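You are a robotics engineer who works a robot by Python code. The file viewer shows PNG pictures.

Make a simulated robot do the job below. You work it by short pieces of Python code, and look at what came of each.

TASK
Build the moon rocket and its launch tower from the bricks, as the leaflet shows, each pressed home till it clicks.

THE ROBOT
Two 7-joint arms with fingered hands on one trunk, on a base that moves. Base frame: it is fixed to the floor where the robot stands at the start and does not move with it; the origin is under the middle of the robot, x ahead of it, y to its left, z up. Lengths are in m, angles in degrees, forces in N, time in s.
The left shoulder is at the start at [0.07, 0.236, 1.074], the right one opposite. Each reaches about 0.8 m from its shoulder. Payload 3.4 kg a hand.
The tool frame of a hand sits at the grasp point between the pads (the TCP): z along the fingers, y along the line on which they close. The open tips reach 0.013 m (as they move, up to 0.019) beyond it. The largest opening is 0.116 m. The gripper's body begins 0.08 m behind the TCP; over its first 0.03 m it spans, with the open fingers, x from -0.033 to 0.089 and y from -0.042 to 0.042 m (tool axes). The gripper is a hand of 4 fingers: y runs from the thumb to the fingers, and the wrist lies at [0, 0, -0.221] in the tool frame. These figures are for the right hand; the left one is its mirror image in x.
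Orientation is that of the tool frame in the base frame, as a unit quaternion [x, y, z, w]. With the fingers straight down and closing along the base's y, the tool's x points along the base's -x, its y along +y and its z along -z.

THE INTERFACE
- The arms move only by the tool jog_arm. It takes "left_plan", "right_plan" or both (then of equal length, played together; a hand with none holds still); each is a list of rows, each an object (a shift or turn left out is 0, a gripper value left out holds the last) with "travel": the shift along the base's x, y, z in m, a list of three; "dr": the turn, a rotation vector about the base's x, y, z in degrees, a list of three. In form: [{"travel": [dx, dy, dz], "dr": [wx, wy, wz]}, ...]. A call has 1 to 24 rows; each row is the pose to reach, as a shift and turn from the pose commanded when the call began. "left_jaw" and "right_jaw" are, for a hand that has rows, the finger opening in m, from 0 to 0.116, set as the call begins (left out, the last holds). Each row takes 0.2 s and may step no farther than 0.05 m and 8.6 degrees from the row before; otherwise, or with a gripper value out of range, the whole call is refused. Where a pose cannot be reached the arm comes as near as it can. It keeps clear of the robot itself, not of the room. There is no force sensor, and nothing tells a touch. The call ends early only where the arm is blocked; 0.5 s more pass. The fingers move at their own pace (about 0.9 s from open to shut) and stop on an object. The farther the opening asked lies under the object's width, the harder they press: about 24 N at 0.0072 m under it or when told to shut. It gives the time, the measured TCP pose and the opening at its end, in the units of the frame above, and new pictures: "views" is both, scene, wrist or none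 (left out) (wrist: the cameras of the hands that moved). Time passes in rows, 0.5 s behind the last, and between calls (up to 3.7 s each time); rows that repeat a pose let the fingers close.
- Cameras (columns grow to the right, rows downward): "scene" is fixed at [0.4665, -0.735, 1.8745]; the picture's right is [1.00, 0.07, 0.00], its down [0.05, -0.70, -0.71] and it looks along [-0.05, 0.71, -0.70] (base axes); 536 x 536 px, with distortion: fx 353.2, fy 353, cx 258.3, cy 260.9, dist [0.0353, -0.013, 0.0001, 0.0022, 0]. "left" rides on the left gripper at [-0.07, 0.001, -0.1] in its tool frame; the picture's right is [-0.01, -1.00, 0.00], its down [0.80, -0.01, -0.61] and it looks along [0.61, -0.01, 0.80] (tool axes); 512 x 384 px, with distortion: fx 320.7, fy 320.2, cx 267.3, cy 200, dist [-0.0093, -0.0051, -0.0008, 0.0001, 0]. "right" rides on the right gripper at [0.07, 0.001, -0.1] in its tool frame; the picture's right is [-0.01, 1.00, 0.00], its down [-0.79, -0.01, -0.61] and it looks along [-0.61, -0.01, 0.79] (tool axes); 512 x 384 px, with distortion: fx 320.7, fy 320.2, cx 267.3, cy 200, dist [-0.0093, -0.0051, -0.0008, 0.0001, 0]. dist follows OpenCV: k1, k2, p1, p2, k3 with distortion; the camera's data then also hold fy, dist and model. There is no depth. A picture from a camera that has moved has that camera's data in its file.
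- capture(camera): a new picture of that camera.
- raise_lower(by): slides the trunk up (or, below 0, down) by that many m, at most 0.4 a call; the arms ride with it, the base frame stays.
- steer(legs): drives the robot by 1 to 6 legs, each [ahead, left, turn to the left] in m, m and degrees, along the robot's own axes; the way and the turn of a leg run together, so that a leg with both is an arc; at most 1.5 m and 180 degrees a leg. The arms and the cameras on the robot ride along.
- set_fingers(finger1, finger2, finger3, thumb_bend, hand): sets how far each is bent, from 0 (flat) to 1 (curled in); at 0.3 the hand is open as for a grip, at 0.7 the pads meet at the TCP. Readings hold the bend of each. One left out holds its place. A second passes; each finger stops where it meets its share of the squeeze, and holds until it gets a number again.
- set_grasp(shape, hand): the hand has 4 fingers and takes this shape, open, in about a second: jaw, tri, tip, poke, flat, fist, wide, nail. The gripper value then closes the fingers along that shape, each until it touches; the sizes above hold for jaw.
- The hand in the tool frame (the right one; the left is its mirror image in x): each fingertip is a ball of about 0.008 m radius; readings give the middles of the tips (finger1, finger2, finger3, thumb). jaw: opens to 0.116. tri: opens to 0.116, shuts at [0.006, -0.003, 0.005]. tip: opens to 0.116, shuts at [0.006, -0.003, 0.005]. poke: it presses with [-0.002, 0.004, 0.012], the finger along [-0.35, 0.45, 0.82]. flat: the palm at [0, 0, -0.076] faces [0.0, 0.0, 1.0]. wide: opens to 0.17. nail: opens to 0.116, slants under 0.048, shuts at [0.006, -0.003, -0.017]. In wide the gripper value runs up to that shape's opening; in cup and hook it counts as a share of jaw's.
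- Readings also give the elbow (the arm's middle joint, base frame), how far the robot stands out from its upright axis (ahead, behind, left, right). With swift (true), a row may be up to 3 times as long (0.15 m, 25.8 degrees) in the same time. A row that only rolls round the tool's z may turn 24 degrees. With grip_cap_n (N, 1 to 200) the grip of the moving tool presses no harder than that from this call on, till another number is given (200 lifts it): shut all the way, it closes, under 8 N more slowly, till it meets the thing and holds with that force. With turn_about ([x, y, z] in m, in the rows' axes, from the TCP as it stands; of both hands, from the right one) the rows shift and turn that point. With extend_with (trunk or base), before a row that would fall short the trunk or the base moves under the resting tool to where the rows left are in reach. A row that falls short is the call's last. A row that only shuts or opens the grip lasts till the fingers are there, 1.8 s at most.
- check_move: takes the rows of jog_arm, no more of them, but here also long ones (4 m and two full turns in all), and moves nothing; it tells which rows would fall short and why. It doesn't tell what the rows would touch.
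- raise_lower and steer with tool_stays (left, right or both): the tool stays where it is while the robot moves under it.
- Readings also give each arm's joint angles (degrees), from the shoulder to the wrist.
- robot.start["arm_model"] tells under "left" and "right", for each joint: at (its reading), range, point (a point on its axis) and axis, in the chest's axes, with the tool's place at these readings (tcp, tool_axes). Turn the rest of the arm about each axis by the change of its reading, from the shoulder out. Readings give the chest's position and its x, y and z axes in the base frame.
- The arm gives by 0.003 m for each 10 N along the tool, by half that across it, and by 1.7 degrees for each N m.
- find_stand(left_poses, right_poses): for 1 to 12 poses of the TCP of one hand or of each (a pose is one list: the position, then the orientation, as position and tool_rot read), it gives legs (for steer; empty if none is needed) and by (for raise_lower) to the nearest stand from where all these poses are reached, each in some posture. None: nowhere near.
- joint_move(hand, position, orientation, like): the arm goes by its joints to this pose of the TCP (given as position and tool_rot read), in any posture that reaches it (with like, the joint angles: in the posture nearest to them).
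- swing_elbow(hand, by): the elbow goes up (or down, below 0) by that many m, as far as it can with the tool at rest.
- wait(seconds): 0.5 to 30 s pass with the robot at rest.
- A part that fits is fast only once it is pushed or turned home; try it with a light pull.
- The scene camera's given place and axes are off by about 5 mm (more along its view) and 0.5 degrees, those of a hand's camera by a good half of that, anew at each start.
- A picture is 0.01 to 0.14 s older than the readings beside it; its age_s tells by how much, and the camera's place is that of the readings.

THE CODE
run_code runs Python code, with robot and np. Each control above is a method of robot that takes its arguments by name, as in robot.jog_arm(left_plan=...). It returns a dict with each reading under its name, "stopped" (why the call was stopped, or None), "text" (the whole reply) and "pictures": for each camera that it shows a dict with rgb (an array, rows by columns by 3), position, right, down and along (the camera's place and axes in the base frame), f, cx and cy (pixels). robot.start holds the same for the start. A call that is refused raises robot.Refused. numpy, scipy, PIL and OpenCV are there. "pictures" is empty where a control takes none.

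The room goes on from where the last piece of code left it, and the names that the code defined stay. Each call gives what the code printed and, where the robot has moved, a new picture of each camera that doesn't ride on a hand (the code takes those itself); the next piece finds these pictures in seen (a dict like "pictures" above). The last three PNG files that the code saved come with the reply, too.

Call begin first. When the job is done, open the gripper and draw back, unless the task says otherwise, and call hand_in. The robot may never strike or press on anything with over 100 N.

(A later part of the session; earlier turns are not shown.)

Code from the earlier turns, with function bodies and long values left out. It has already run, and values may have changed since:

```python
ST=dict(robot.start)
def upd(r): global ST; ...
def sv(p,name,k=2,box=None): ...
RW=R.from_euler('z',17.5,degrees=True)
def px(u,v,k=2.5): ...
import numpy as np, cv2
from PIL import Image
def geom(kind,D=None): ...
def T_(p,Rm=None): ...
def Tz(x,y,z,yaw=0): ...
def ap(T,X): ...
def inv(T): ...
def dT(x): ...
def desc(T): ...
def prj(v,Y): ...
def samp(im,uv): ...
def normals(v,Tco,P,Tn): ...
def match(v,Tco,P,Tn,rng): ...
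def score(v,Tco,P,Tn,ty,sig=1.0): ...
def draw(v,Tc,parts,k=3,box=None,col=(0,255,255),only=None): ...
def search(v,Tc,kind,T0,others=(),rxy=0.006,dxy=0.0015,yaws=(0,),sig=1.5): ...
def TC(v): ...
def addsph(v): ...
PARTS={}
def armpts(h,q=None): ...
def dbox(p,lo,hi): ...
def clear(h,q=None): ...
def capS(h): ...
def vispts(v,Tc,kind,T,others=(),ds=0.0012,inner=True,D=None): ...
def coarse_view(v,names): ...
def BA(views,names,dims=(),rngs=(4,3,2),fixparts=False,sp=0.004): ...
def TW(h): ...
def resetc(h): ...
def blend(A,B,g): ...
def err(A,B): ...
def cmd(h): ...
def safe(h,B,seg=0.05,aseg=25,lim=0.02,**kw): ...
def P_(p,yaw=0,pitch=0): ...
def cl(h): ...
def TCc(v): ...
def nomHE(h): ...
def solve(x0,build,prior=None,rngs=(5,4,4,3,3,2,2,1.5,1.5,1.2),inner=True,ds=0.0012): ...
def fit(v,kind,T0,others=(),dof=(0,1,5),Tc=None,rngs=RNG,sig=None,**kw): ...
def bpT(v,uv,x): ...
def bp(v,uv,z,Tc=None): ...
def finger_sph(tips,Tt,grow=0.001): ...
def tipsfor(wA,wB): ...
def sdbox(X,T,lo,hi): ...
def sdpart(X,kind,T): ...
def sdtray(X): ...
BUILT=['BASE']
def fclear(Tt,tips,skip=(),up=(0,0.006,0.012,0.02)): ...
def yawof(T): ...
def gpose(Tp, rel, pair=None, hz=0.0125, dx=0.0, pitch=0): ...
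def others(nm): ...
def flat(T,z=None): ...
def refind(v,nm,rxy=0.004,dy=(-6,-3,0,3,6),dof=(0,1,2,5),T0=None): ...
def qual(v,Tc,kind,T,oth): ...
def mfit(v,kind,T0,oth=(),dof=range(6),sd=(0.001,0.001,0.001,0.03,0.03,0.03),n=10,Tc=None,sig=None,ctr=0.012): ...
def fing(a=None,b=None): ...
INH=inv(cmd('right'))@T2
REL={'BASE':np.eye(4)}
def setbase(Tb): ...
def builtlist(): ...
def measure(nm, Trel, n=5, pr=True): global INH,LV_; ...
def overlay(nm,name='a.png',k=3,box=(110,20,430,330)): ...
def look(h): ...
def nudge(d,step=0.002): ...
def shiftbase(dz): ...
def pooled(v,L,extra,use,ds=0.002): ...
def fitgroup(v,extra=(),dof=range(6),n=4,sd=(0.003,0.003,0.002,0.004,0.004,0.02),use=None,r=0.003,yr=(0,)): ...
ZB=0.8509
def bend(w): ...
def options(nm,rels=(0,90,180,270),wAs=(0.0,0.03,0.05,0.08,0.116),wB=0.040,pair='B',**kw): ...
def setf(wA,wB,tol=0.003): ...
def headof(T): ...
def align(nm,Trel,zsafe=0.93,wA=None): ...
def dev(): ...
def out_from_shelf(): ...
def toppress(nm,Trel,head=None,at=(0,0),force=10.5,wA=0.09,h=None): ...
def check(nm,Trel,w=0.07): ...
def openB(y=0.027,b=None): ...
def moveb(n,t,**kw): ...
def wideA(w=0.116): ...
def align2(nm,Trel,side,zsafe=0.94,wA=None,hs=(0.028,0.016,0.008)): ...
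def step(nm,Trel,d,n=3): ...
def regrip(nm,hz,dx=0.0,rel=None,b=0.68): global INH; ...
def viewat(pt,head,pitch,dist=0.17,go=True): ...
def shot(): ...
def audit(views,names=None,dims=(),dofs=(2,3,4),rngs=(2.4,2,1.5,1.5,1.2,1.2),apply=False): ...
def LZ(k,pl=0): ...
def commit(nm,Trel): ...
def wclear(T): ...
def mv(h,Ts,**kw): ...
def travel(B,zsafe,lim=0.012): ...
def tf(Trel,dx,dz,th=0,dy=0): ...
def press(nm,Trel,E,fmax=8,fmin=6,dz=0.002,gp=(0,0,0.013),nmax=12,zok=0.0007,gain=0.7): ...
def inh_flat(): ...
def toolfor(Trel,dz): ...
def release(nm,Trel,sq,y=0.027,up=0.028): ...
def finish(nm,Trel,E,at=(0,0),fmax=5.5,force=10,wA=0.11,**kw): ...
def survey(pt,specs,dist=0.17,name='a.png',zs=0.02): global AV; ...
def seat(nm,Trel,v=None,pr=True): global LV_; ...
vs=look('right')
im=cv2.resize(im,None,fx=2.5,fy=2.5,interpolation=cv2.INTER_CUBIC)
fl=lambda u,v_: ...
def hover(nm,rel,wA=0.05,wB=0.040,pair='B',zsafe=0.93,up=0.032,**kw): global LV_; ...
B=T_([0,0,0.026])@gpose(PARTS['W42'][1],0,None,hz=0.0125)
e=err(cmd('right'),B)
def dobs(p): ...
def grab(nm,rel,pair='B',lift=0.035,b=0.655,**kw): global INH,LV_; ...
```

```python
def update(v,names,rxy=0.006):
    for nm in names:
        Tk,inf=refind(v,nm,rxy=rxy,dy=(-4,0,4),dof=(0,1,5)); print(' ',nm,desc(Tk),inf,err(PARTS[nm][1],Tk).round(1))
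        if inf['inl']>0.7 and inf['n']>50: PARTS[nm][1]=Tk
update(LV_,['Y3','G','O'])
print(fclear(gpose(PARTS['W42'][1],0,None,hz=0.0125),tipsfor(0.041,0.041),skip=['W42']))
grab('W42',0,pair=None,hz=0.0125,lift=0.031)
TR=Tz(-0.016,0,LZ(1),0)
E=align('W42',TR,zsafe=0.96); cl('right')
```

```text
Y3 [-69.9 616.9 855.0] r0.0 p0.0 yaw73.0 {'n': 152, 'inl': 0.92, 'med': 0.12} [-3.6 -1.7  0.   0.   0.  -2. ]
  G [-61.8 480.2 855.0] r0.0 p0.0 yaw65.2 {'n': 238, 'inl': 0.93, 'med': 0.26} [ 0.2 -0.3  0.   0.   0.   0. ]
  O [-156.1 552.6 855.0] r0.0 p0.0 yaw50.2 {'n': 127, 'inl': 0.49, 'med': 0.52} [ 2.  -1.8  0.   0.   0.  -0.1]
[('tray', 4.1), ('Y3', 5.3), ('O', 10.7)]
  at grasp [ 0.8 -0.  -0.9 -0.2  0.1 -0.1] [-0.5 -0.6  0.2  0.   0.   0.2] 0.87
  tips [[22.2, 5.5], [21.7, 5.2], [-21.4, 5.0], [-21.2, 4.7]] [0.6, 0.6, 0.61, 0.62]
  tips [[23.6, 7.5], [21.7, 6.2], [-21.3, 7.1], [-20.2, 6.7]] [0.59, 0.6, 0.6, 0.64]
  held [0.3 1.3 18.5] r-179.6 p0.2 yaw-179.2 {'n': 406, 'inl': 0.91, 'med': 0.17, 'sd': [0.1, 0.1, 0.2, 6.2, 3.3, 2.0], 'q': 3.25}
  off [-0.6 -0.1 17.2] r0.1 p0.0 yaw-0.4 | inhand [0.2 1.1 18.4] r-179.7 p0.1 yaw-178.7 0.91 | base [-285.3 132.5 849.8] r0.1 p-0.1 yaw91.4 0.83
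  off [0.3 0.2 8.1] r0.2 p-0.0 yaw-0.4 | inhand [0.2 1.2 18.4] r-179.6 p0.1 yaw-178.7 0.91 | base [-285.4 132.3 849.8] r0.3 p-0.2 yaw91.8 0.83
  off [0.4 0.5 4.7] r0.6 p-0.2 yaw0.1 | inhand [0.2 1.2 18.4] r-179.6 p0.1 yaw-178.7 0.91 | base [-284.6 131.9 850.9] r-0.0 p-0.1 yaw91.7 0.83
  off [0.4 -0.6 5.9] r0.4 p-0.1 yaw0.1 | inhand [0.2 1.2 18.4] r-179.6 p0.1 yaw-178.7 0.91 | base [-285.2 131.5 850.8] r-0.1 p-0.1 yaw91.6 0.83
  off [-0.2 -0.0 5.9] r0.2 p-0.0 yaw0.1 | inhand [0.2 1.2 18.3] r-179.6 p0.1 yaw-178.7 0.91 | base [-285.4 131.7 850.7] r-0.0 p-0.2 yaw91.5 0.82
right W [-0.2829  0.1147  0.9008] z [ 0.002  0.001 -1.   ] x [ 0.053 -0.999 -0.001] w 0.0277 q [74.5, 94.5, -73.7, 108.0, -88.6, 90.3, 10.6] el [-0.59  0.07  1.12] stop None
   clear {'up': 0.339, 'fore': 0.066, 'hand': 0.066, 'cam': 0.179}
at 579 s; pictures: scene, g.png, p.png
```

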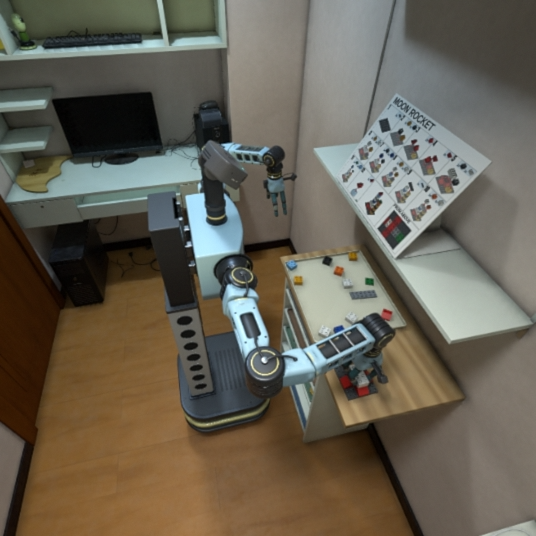

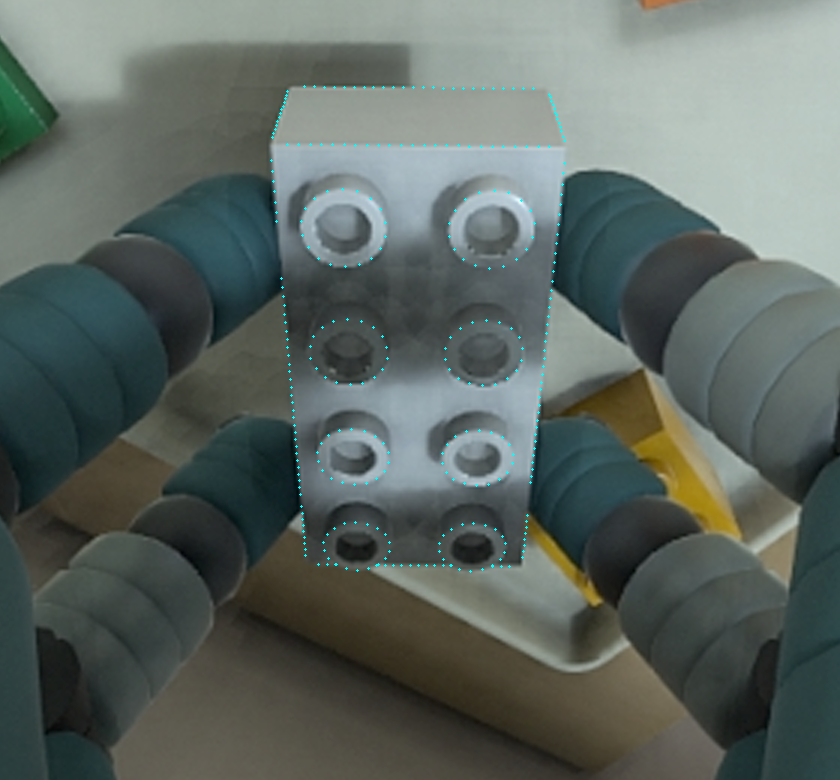

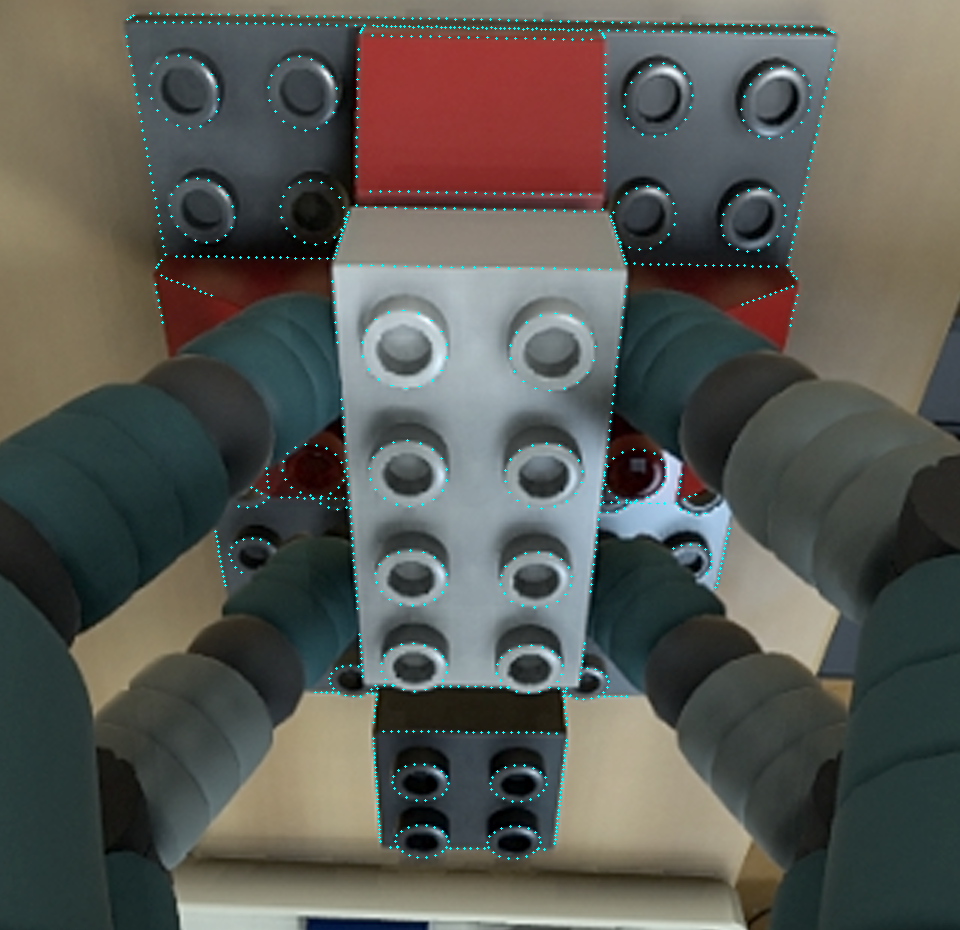

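```python
def press(nm,Trel,E,fmax=8,fmin=6,dz=0.0018,gp=(0,0,0.013),nmax=12,zok=0.0007,gain=0.7,slipmax=0.0022):
    z0=INH[2,3]; e=dev(); zb=PARTS['BASE'][1][2,3]; gp=np.array(gp); tot=np.zeros(2)
    for i in range(nmax):
        off=Trel[:3,:3]@(ap(E,gp)-gp); lat=np.clip(-off[:2]*gain,-0.001,0.001); lat=np.clip(tot+lat,-0.0018,0.0018)-tot; tot+=lat
        e2=nudge([lat[0],lat[1],-dz]); setbase(T_([0,0,-np.clip(e2[2]-e[2],0,dz*1000)/1000])@PARTS['BASE'][1]); e=e2
        E=measure(nm,Trel,n=6,pr=False); sq=(zb-PARTS['BASE'][1][2,3])*1000
        print('   press',desc(E),'give %.1f / %.1f'%(sq,e[2]),'slip %.1f'%((z0-INH[2,3])*1000))
        if max(sq,e[2]-1)>fmax or z0-INH[2,3]>slipmax: break
        if E[2,3]<zok and sq>fmin: break
        if np.abs(err(np.eye(4),E)[3:5]).max()>8: break
    overlay(nm,'p.png'); return E,sq
def openAll(y=0.028):
    b=bend(2*(y+0.003-0.008))
    for i in range(5):
        upd(robot.set_fingers(hand='right',finger1=b,thumb_bend=b,finger2=b,finger3=b)); t=np.abs(np.array(ST['right_fingertips'])[:,1])
        if t.min()>y-0.001: break
    print('   opened',i+1,(t*1000).round(1))
    if t.min()<y-0.002: raise RuntimeError('not open')
def release4(nm,Trel,sq,up=0.028):
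    nudge([0,0,max(sq-0.8,0)/1000],0.004); openAll()
    mv('right',T_([0,0,up])@cmd('right'),step=0.008,contact=True); setbase(flat(PARTS['BASE'][1],ZB)); E=seat(nm,Trel); overlay(nm,'r.png'); return E
E,sq=press('W42',TR,E,fmax=5.5,fmin=4)
E=release4('W42',TR,sq)
if E[2,3]<0.0038:
    toppress('W42',TR,force=13,wA=0.11); E=check('W42',TR)
```

```text
press [0.4 0.3 5.0] r0.3 p-0.0 yaw0.1 give 0.9 / 1.0 slip -0.0
   press [-0.0 0.1 3.8] r0.2 p-0.2 yaw-0.0 give 1.4 / 1.2 slip 0.1
   press [0.0 0.1 3.6] r0.2 p-0.1 yaw-0.0 give 2.9 / 2.6 slip 0.2
   press [0.0 0.1 3.4] r0.0 p-0.2 yaw-0.0 give 4.1 / 4.9 slip 0.6
   press [0.0 0.1 3.3] r0.1 p-0.2 yaw-0.0 give 5.5 / 6.4 slip 0.8
   opened 1 [30.8 31.4 30.7 32.5]
  seat W42 [-0.1 -0.0 3.3] r-0.1 p-0.1 yaw-0.0 0.91 | xy fixed [-0.0 0.0 3.2] r-0.2 p-0.2 yaw0.0 0.91 | base [-284.9 131.8 851.2] r0.0 p-0.1 yaw91.6 0.82
   top press [ 7.8 11.1 10.8 14. ] travel 14.1 [-0.3  1.3 14.   1.  -0.7 -0.1]
  tips [[59.7, 4.7], [42.6, 5.1], [-41.7, 4.5], [-58.8, 5.0]] [0.35, 0.46, 0.47, 0.34]
  seat W42 [-0.3 0.0 0.5] r-0.1 p0.1 yaw0.1 0.91 | xy fixed [0.0 0.0 0.2] r-0.1 p-0.1 yaw0.0 0.89 | base [-285.9 131.9 850.6] r0.1 p-0.0 yaw91.6 0.85
at 595 s; pictures: scene, p.png, r.png
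```

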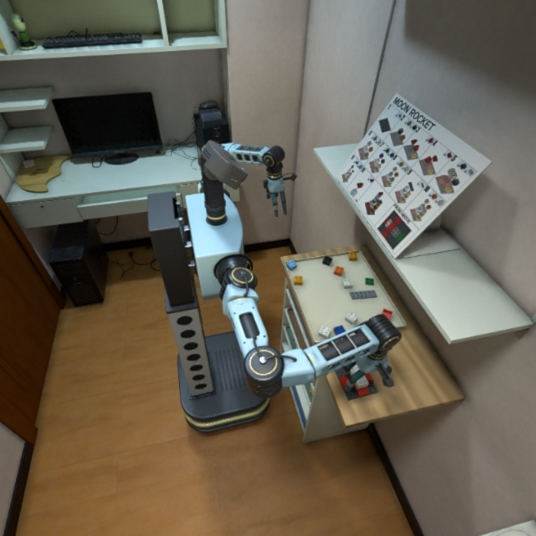

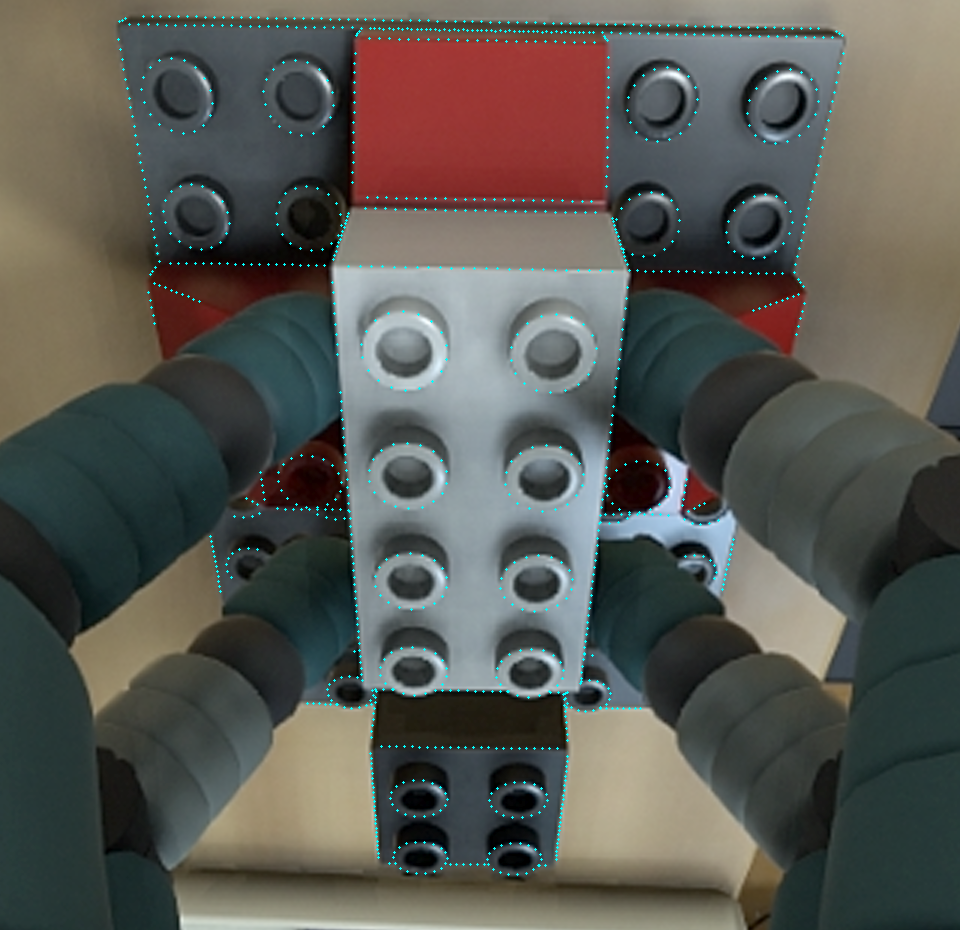

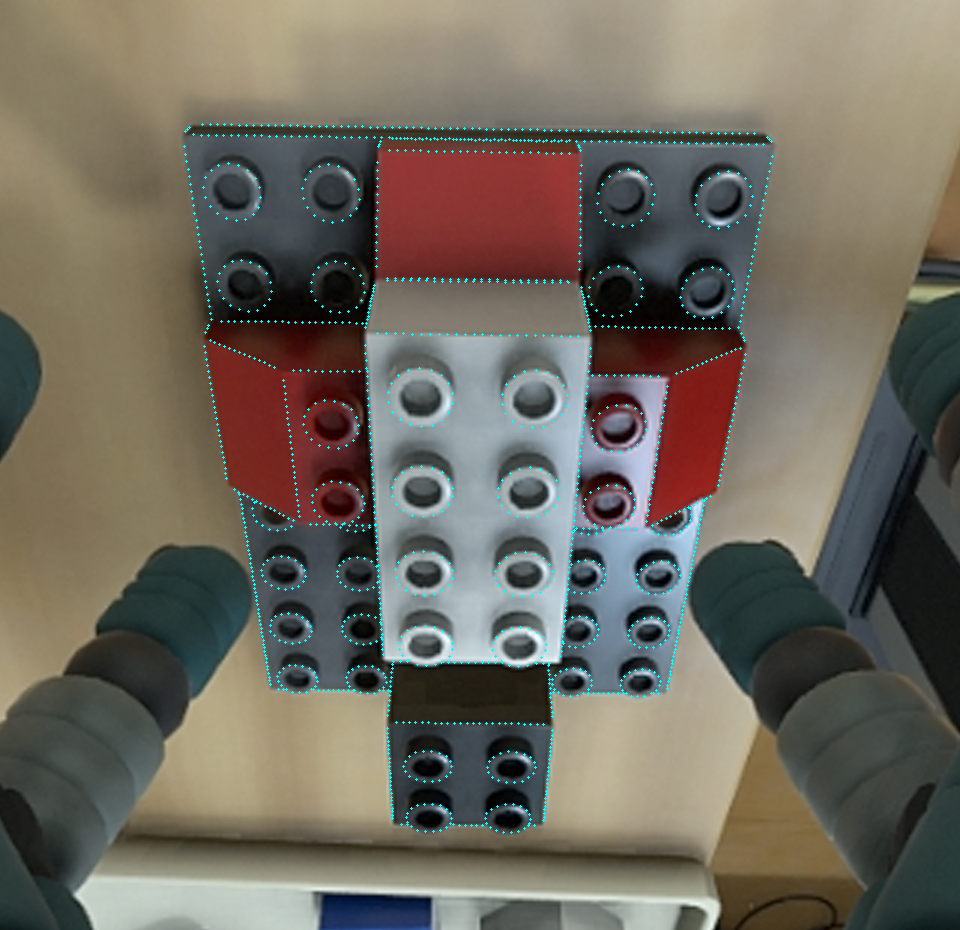

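```python
commit('W42',TR)
toppress('W42',TR,at=(0.016,0),force=9,wA=0.11); toppress('W42',TR,at=(-0.016,0),force=9,wA=0.11); E=check('W42',TR); commit('W42',TR)
for nm in ['W3','W2','W1','Y1']: options(nm,hz=0.0125,wAs=(0.03,0.05,0.08))
```

```text
top press [7.  9.7] travel 7.5 [ 0.  -0.8  9.7  0.4 -0.5  0.1]
   top press [ 6.3 10. ] travel 8.2 [-0.7  0.8 10.   0.4 -0.4 -0.1]
  tips [[58.8, 5.1], [41.5, 5.9], [-42.0, 5.0], [-59.9, 3.8]] [0.35, 0.47, 0.47, 0.34]
  seat W42 [-0.3 0.1 0.4] r-0.1 p-0.1 yaw0.0 0.93 | xy fixed [-0.0 -0.0 0.2] r-0.4 p-0.2 yaw0.0 0.93 | base [-285.9 132.2 851.0] r0.2 p-0.0 yaw91.6 0.84
W3 rel 0 head 83 [(0.03, ('GP', -3.7)), (0.05, ('GP', -2.7)), (0.08, ('GP', -2.3))]
W3 rel 90 head 173 [(0.03, ('GP', 4.7)), (0.05, ('GP', 0.6)), (0.08, ('GP', -5.6))]
W3 rel 180 head 263 [(0.03, ('O', 7.6)), (0.05, ('O', 13.0)), (0.08, ('O', 21.1))]
W3 rel 270 head 353 [(0.03, ('GP', 4.7)), (0.05, ('GP', 4.7)), (0.08, ('GP', 4.7))]
W2 rel 0 head 32 [(0.03, ('B', 15.1)), (0.05, ('B', 19.5)), (0.08, ('tray', -5.0))]
W2 rel 90 head 122 [(0.03, ('B', 10.0)), (0.05, ('B', 10.0)), (0.08, ('tray', -1.9))]
W2 rel 180 head 212 [(0.03, ('GP', 40.0)), (0.05, ('GP', 36.2)), (0.08, ('GP', 33.2))]
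W2 rel 270 head 302 [(0.03, ('B', 10.0)), (0.05, ('B', 10.0)), (0.08, ('B', 10.0))]
W1 rel 0 head 45 [(0.03, ('tray', -8.1)), (0.05, ('tray', -0.9)), (0.08, ('tray', 0.8))]
W1 rel 90 head 135 [(0.03, ('B', -14.3)), (0.05, ('B', -14.3)), (0.08, ('B', -9.3))]
W1 rel 180 head 225 [(0.03, ('B', -6.7)), (0.05, ('B', -11.4)), (0.08, ('B', -13.7))]
W1 rel 270 head 315 [(0.03, ('tray', -7.7)), (0.05, ('tray', -0.8)), (0.08, ('tray', 0.2))]
Y1 rel 0 head 73 [(0.03, ('tray', -8.5)), (0.05, ('tray', -8.5)), (0.08, ('tray', -8.5))]
Y1 rel 90 head 163 [(0.03, ('LB', 26.8)), (0.05, ('LB', 26.8)), (0.08, ('LB', 26.8))]
Y1 rel 180 head 253 [(0.03, ('tray', -8.5)), (0.05, ('tray', -8.5)), (0.08, ('tray', -8.5))]
Y1 rel 270 head 343 [(0.03, ('tray', -5.0)), (0.05, ('tray', -7.8)), (0.08, ('tray', -8.0))]
at 610 s; pictures: scene, r.png
```

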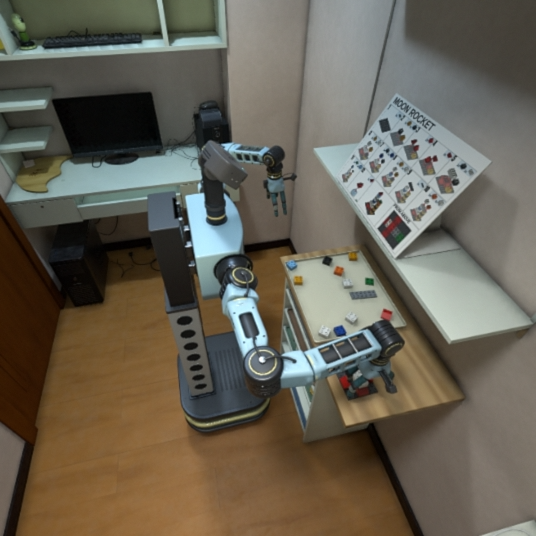

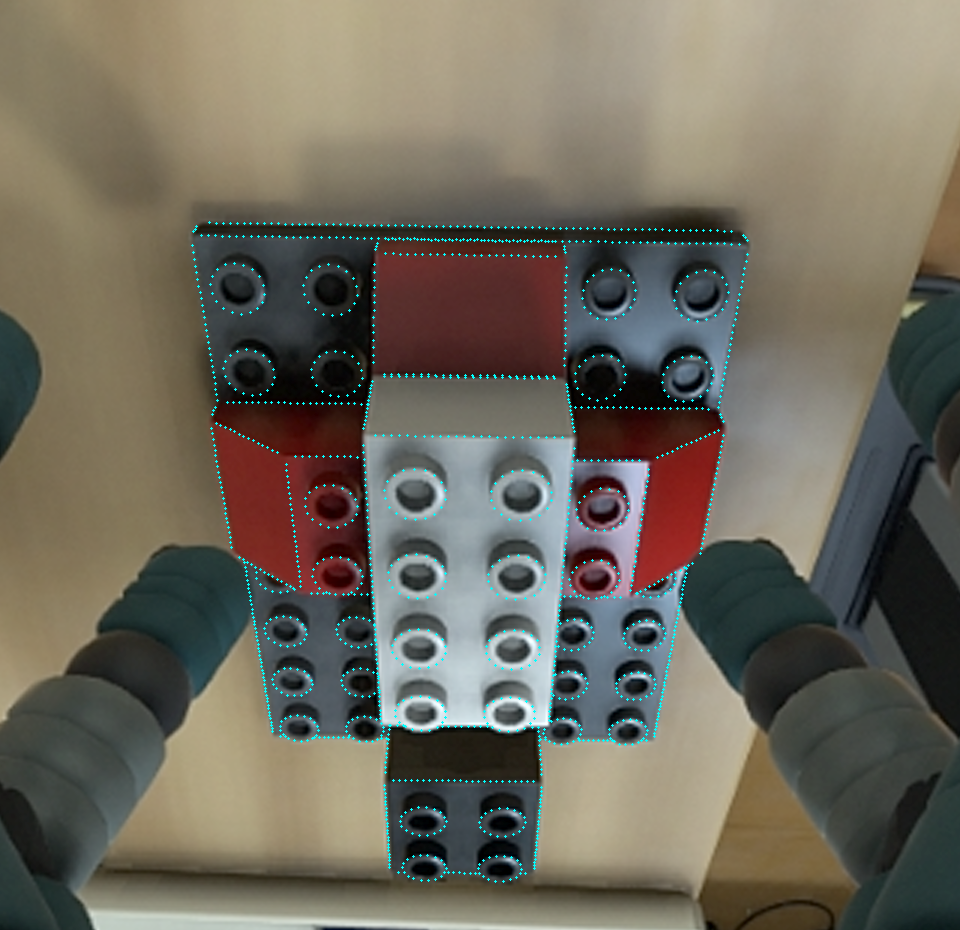

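```python
def ztop(): return ZB+max(REL[n][2,3]+geom(PARTS[n][0])['h'] for n in BUILT)+0.004
def zs(): return max(0.93,ztop()+0.04)
hover('W3',180,wA=0.06,hz=0.012,zsafe=zs(),up=0.03)
grab('W3',180,hz=0.012,lift=0.031)
TR=Tz(-0.016,0,LZ(2),180)
E=align('W3',TR,zsafe=zs(),wA=0.1)
```

```text
W3 [-152.4 482.2 855.1] r0.0 p0.0 yaw83.1 {'n': 254, 'inl': 0.88, 'med': 0.17} moved [ 0.8 -1.7  0.1  0.   0.   0. ]
right W [-0.1504  0.5024  0.9013] z [ 0.  0. -1.] x [0.121 0.993 0.   ] w 0.0627 q [83.4, 24.4, -80.0, 83.8, -96.9, 96.4, -114.6] el [-0.33  0.26  1.09] stop None
   clear {'up': 0.112, 'fore': 0.021, 'hand': 0.021, 'cam': 0.12}
  at grasp [ 0.7 -0.1 -0.9  0.1 -0.1 -0.1] [-1.5  0.  -0.3 -0.  -0.   0.2] 0.91
  tips [[39.6, 4.4], [21.3, 5.8], [-21.2, 5.3], [-39.0, 4.0]] [0.49, 0.6, 0.61, 0.49]
  tips [[39.6, 4.4], [21.4, 6.3], [-21.6, 7.2], [-39.0, 4.0]] [0.49, 0.61, 0.6, 0.49]
  held [-18.7 -0.4 17.3] r179.1 p-0.0 yaw-0.1 {'n': 242, 'inl': 0.92, 'med': 0.14, 'sd': [0.2, 0.1, 0.3, 8.8, 6.1, 6.0], 'q': 3.3}
  tips [[57.9, 4.6], [21.4, 6.3], [-21.6, 7.2], [-59.9, 4.4]] [0.36, 0.61, 0.6, 0.35]
  off [-0.6 -0.7 16.4] r-0.7 p-0.1 yaw-0.4 | inhand [-18.5 -0.5 17.3] r179.3 p0.1 yaw0.1 0.93 | base [-285.2 131.6 850.5] r-0.1 p-0.1 yaw91.8 0.85
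  off [0.3 -0.2 7.8] r-0.5 p-0.2 yaw0.2 | inhand [-18.5 -0.4 17.3] r179.2 p0.1 yaw-0.0 0.92 | base [-285.2 131.9 850.8] r0.0 p-0.2 yaw91.7 0.85
  off [0.2 -0.5 6.6] r-0.5 p-0.2 yaw0.1 | inhand [-18.5 -0.5 17.3] r179.3 p0.1 yaw0.0 0.92 | base [-284.9 132.3 850.0] r0.1 p-0.3 yaw91.5 0.86
  off [0.7 0.4 5.2] r-0.6 p-0.2 yaw-0.1 | inhand [-18.5 -0.4 17.3] r179.2 p0.0 yaw-0.1 0.91 | base [-285.5 133.1 850.7] r0.2 p-0.5 yaw91.6 0.86
  off [-0.4 -0.4 5.5] r-0.8 p0.2 yaw-0.4 | inhand [-18.6 -0.4 17.3] r179.2 p0.0 yaw-0.0 0.91 | base [-285.2 132.5 850.9] r0.0 p-0.3 yaw92.0 0.85
at 650 s; pictures: scene, h.png, g.png, p.png
```

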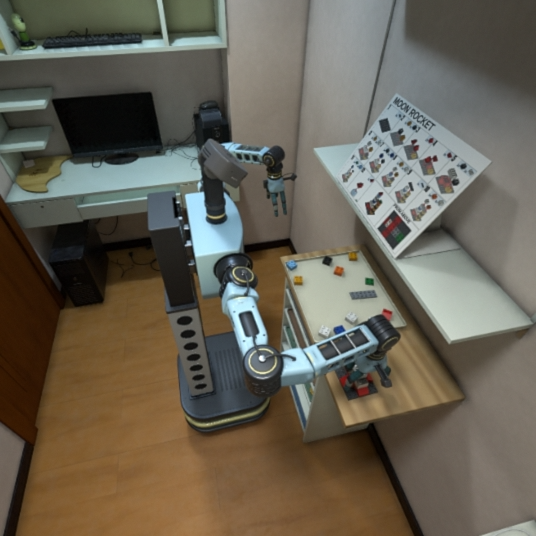

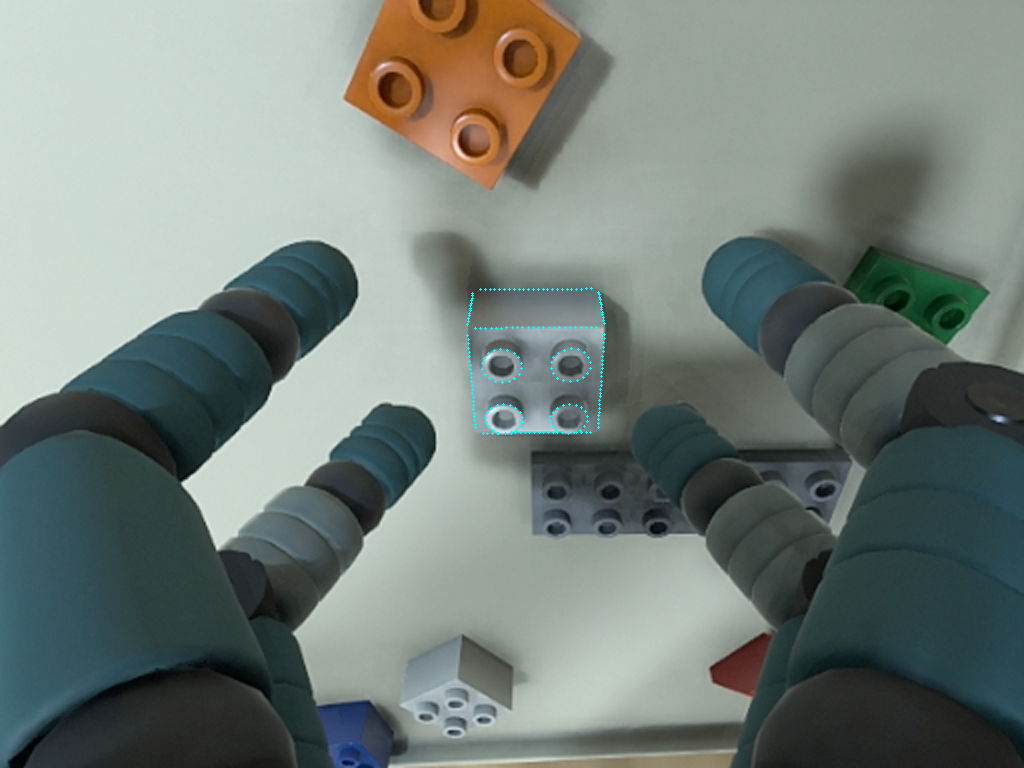

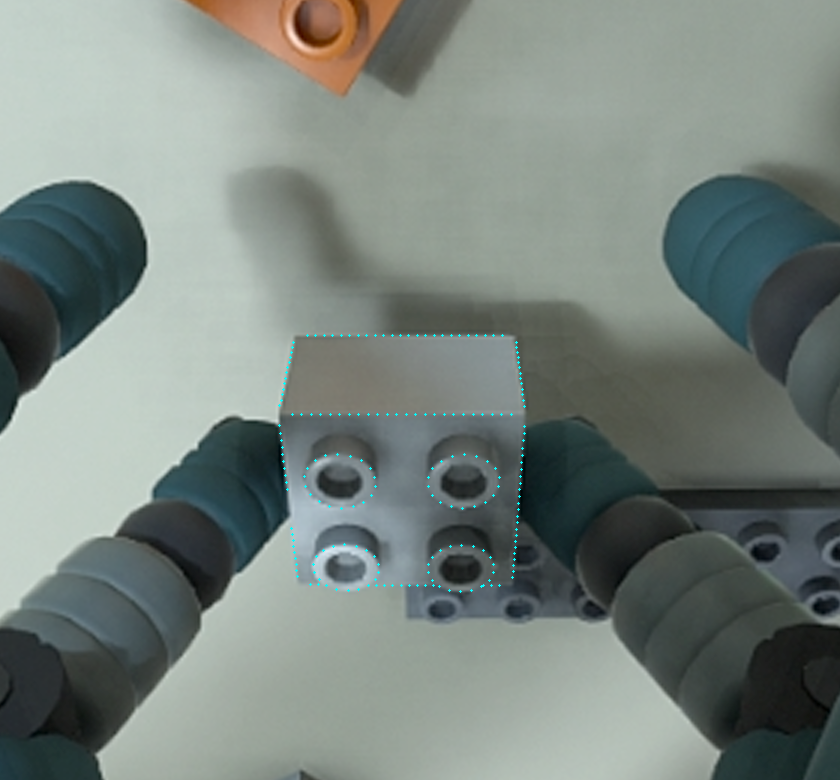

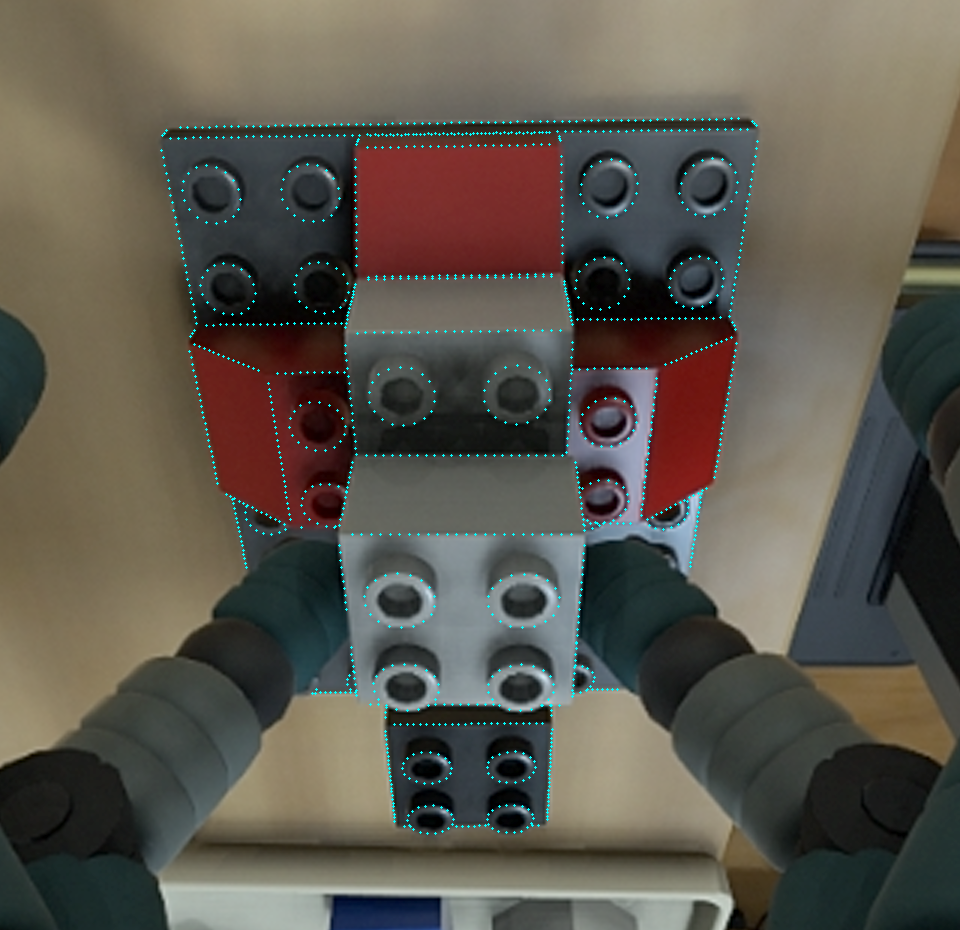

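```python
E=finish('W3',TR,E,force=10)
if 'W3' in BUILT: hover('Y1',90,wA=0.05,hz=0.012,zsafe=zs(),up=0.03)
```

```text
press [-0.6 -0.4 4.7] r-1.0 p0.1 yaw-0.4 give 1.0 / 1.5 slip 0.0
   press [0.1 -0.0 3.9] r-0.9 p-0.3 yaw-0.1 give 1.9 / 1.4 slip 0.1
   press [0.3 -0.0 3.8] r-0.6 p-0.2 yaw-0.1 give 3.1 / 3.0 slip 0.6
   press [0.2 -0.1 3.4] r-0.9 p-1.0 yaw0.0 give 4.0 / 5.0 slip 1.2
   press [0.2 -0.1 3.3] r-0.6 p-1.3 yaw0.0 give 4.7 / 3.7 slip 2.3
   opened 1 [ 31.1 -29.9]
  seat W3 [0.2 -0.0 3.4] r-0.5 p-1.1 yaw-0.1 0.9 | xy fixed [0.0 -0.0 3.2] r-0.5 p-0.9 yaw0.0 0.9 | base [-285.1 132.3 850.9] r-0.1 p-0.1 yaw92.0 0.85
   top press [ 4.8  9.4 11. ] travel 10.5 [-2.1  1.  11.   0.7 -0.5 -0.4]
  tips [[58.1, 4.7], [40.6, 4.8], [-42.0, 5.1], [-59.1, 5.0]] [0.35, 0.47, 0.47, 0.35]
  seat W3 [0.1 0.1 0.4] r0.3 p0.2 yaw0.1 0.91 | xy fixed [0.0 0.0 0.3] r0.0 p0.3 yaw0.0 0.91 | base [-285.8 132.7 850.9] r0.1 p-0.1 yaw91.9 0.86
committed W3
Y1 [-330.3 542.7 854.7] r0.0 p0.0 yaw73.2 {'n': 254, 'inl': 0.89, 'med': 0.14} moved [-0.4 -0.3 -0.3  0.   0.   0. ]
right W [-0.3113  0.5391  0.9017] z [-0.001 -0.002 -1.   ] x [ 0.958 -0.285 -0.   ] w 0.0528 q [84.0, 29.9, -84.2, 119.7, -93.2, 95.0, 16.0] el [-0.34  0.24  1.1 ] stop None
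   clear {'up': 0.117, 'fore': 0.087, 'hand': 0.087, 'cam': 0.163}
at 673 s; pictures: scene, p.png, r.png, h.png
```

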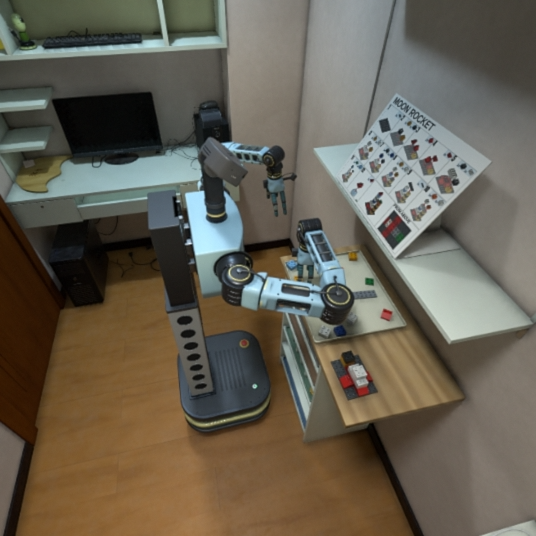

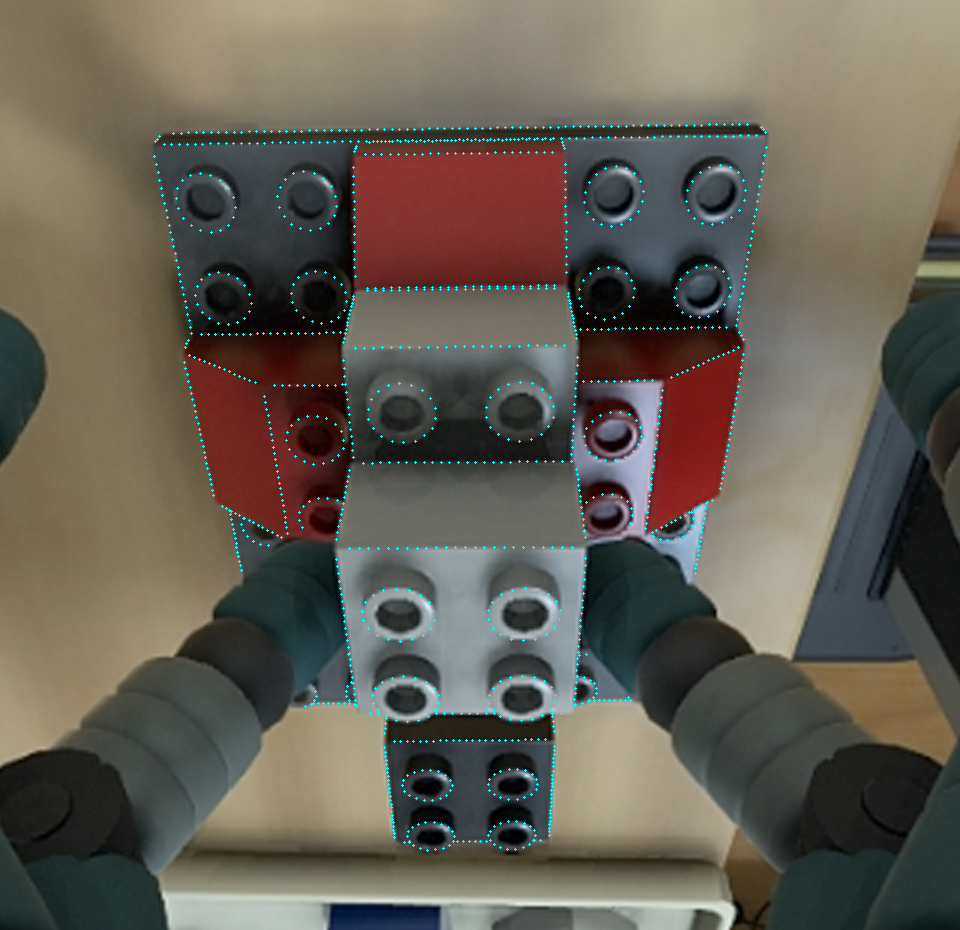

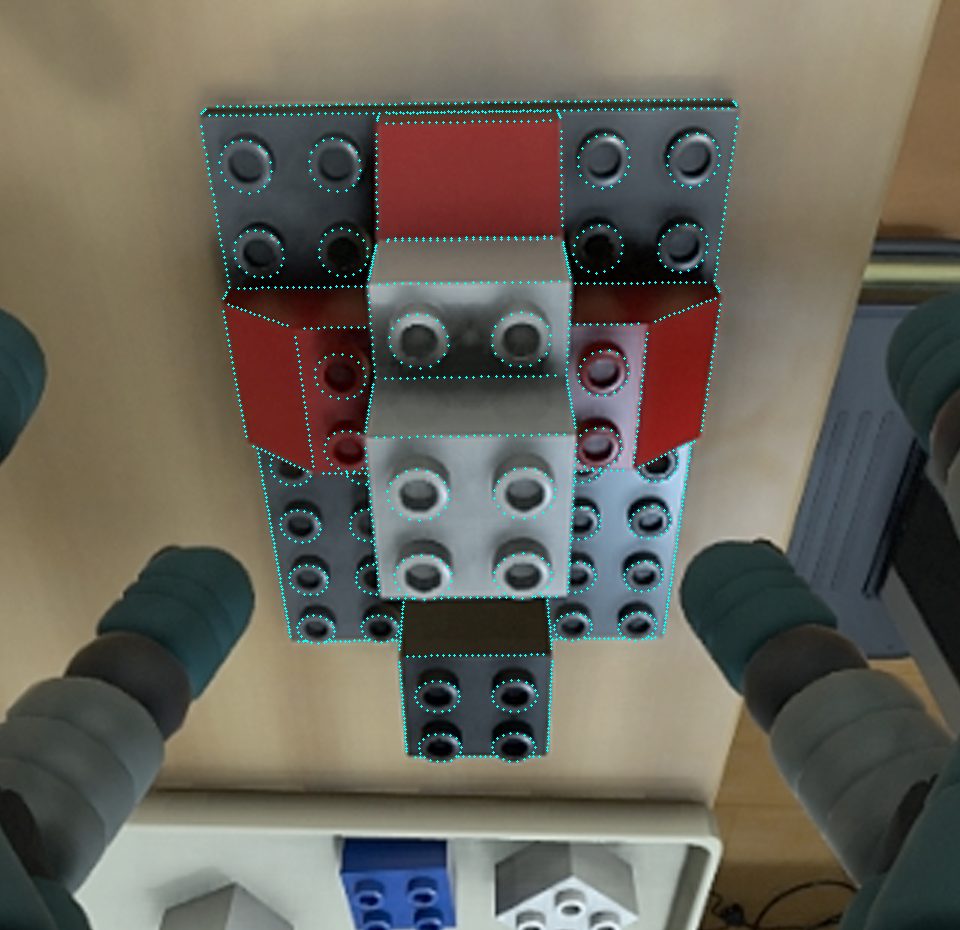

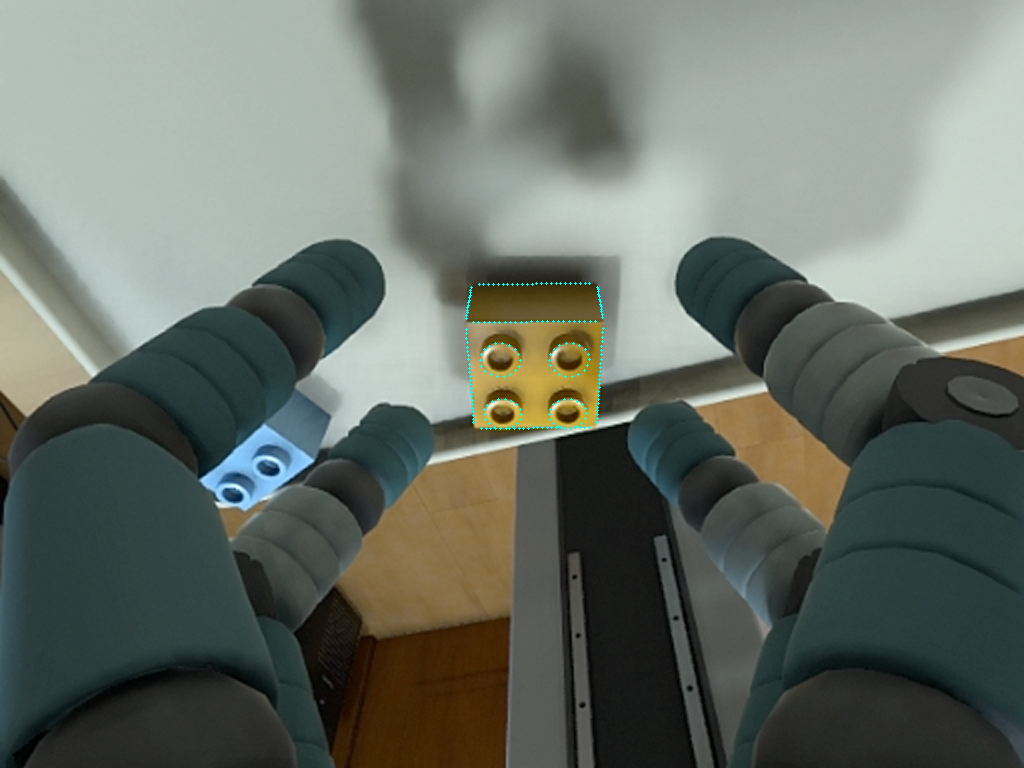

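```python
grab('Y1',90,hz=0.012,lift=0.034); setf_=None
TR=Tz(0.048,0,LZ(2),-90)
wideA(0.1)
E=align('Y1',TR,zsafe=zs())
if np.abs(E[:2,3]).max()<0.0009: E=finish('Y1',TR,E,force=10)
for nm in ['B','K3','Y3','O']: options(nm,hz=0.012,wAs=(0.0,0.03,0.05,0.08))
```

```text
at grasp [ 0.4  1.6 -0.9 -0.2  0.1  0.1] [ 0.5 -0.7  0.4 -0.   0.  -0.3] 0.9
  tips [[33.7, 5.4], [20.7, 4.0], [-21.5, 4.0], [-33.9, 4.7]] [0.52, 0.61, 0.6, 0.53]
  tips [[33.7, 5.4], [22.2, 6.8], [-21.8, 7.4], [-33.9, 4.7]] [0.52, 0.6, 0.6, 0.53]
  held [-18.5 -0.2 18.5] r-179.9 p-0.6 yaw-89.9 {'n': 244, 'inl': 0.93, 'med': 0.17, 'sd': [0.1, 0.2, 0.3, 5.6, 8.4, 5.7], 'q': 4.54}
  off [-0.4 0.6 13.2] r-4.6 p0.4 yaw0.5 | inhand [-18.1 -0.3 22.6] r175.5 p-0.6 yaw-90.1 0.51 | base [-285.7 132.0 849.3] r0.1 p-0.2 yaw91.6 0.8
  off [0.5 -0.2 7.0] r3.8 p-0.4 yaw-0.4 | inhand [-18.2 -0.4 23.0] r179.8 p-0.1 yaw-89.8 0.88 | base [-285.9 132.6 849.7] r0.1 p-0.6 yaw91.7 0.81
  off [0.0 0.2 5.9] r0.3 p0.1 yaw0.2 | inhand [-18.1 -0.3 22.9] r179.7 p-0.3 yaw-89.9 0.91 | base [-286.3 131.7 850.2] r0.3 p0.0 yaw91.6 0.79
   press [-0.2 -0.6 4.4] r0.1 p0.0 yaw0.2 give 0.3 / 1.2 slip 0.1
   press [0.1 0.2 3.6] r-0.1 p-0.1 yaw-0.0 give 1.1 / 1.5 slip 0.4
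   press [0.1 0.2 3.4] r-0.8 p-0.1 yaw0.0 give 2.5 / 1.3 slip 0.5
   press [0.1 0.1 3.4] r-1.0 p-0.2 yaw-0.0 give 2.2 / 1.8 slip 2.6
   opened 1 [ 31.8 -31.9]
  seat Y1 [0.0 0.1 3.0] r-1.4 p0.3 yaw0.1 0.88 | xy fixed [0.0 0.0 3.1] r-1.4 p0.3 yaw-0.0 0.88 | base [-285.7 131.7 851.0] r0.2 p-0.2 yaw91.7 0.84
   top press [ 5.9  9.9 11.7] travel 10.5 [-0.7  0.7 11.7  0.5 -0.3 -0.1]
  tips [[59.3, 5.2], [40.8, 5.6], [-41.8, 4.3], [-59.1, 5.3]] [0.35, 0.47, 0.46, 0.34]
  seat Y1 [-0.1 -0.0 0.3] r-0.6 p0.5 yaw0.2 0.86 | xy fixed [0.0 0.0 0.3] r-0.6 p0.2 yaw-0.0 0.87 | base [-286.1 131.9 850.9] r-0.1 p-0.1 yaw91.7 0.8
committed Y1
B rel 0 head 6 [(0.0, ('W1', -12.3)), (0.03, ('W1', -8.5)), (0.05, ('tray', -5.5)), (0.08, ('tray', -5.5))]
B rel 90 head 96 [(0.0, ('W1', -2.0)), (0.03, ('W1', -2.0)), (0.05, ('W1', -2.0)), (0.08, ('W1', -2.0))]
B rel 180 head 186 [(0.0, ('tray', -5.5)), (0.03, ('tray', -5.6)), (0.05, ('tray', -5.5)), (0.08, ('tray', -5.5))]
B rel 270 head 276 [(0.0, ('W1', -2.0)), (0.03, ('W1', -2.0)), (0.05, ('W1', -2.0)), (0.08, ('W2', -11.0))]
K3 rel 0 head 47 [(0.0, ('tray', 1.9)), (0.03, ('tray', 1.9)), (0.05, ('O', 0.0)), (0.08, ('O', -11.0))]
K3 rel 90 head 137 [(0.0, ('O', -1.5)), (0.03, ('O', -2.2)), (0.05, ('O', -1.7)), (0.08, ('O', -0.9))]
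K3 rel 180 head 227 [(0.0, ('tray', -7.7)), (0.03, ('tray', 1.9)), (0.05, ('tray', 1.9)), (0.08, ('tray', 1.9))]
K3 rel 270 head 317 [(0.0, ('tray', -9.0)), (0.03, ('tray', -0.2)), (0.05, ('tray', -0.2)), (0.08, ('tray', -0.2))]
Y3 rel 0 head 73 [(0.0, ('tray', 1.0)), (0.03, ('tray', 1.0)), (0.05, ('tray', 1.0)), (0.08, ('tray', -5.9))]
Y3 rel 90 head 163 [(0.0, ('tray', -9.0)), (0.03, ('tray', -5.9)), (0.05, ('tray', -4.6)), (0.08, ('tray', -4.6))]
Y3 rel 180 head 253 [(0.0, ('tray', -8.4)), (0.03, ('tray', -7.3)), (0.05, ('tray', -6.7)), (0.08, ('tray', 1.0))]
Y3 rel 270 head 343 [(0.0, ('tray', -4.6)), (0.03, ('tray', -9.0)), (0.05, ('tray', -4.6)), (0.08, ('tray', -4.6))]
O rel 0 head 50 [(0.0, ('K3', 13.7)), (0.03, ('K3', 13.7)), (0.05, ('K3', 13.7)), (0.08, ('K3', 13.7))]
O rel 90 head 140 [(0.0, ('K3', 35.0)), (0.03, ('K3', 35.0)), (0.05, ('K3', 35.0)), (0.08, ('Y3', 29.8))]
O rel 180 head 230 [(0.0, ('K3', 13.7)), (0.03, ('K3', 5.5)), (0.05, ('K3', -1.7)), (0.08, ('K3', -13.1))]
O rel 270 head 320 [(0.0, ('K3', -1.0)), (0.03, ('K3', -3.1)), (0.05, ('K3', -3.5)), (0.08, ('K3', -4.1))]
at 703 s; pictures: scene, g.png, p.png, r.png
```

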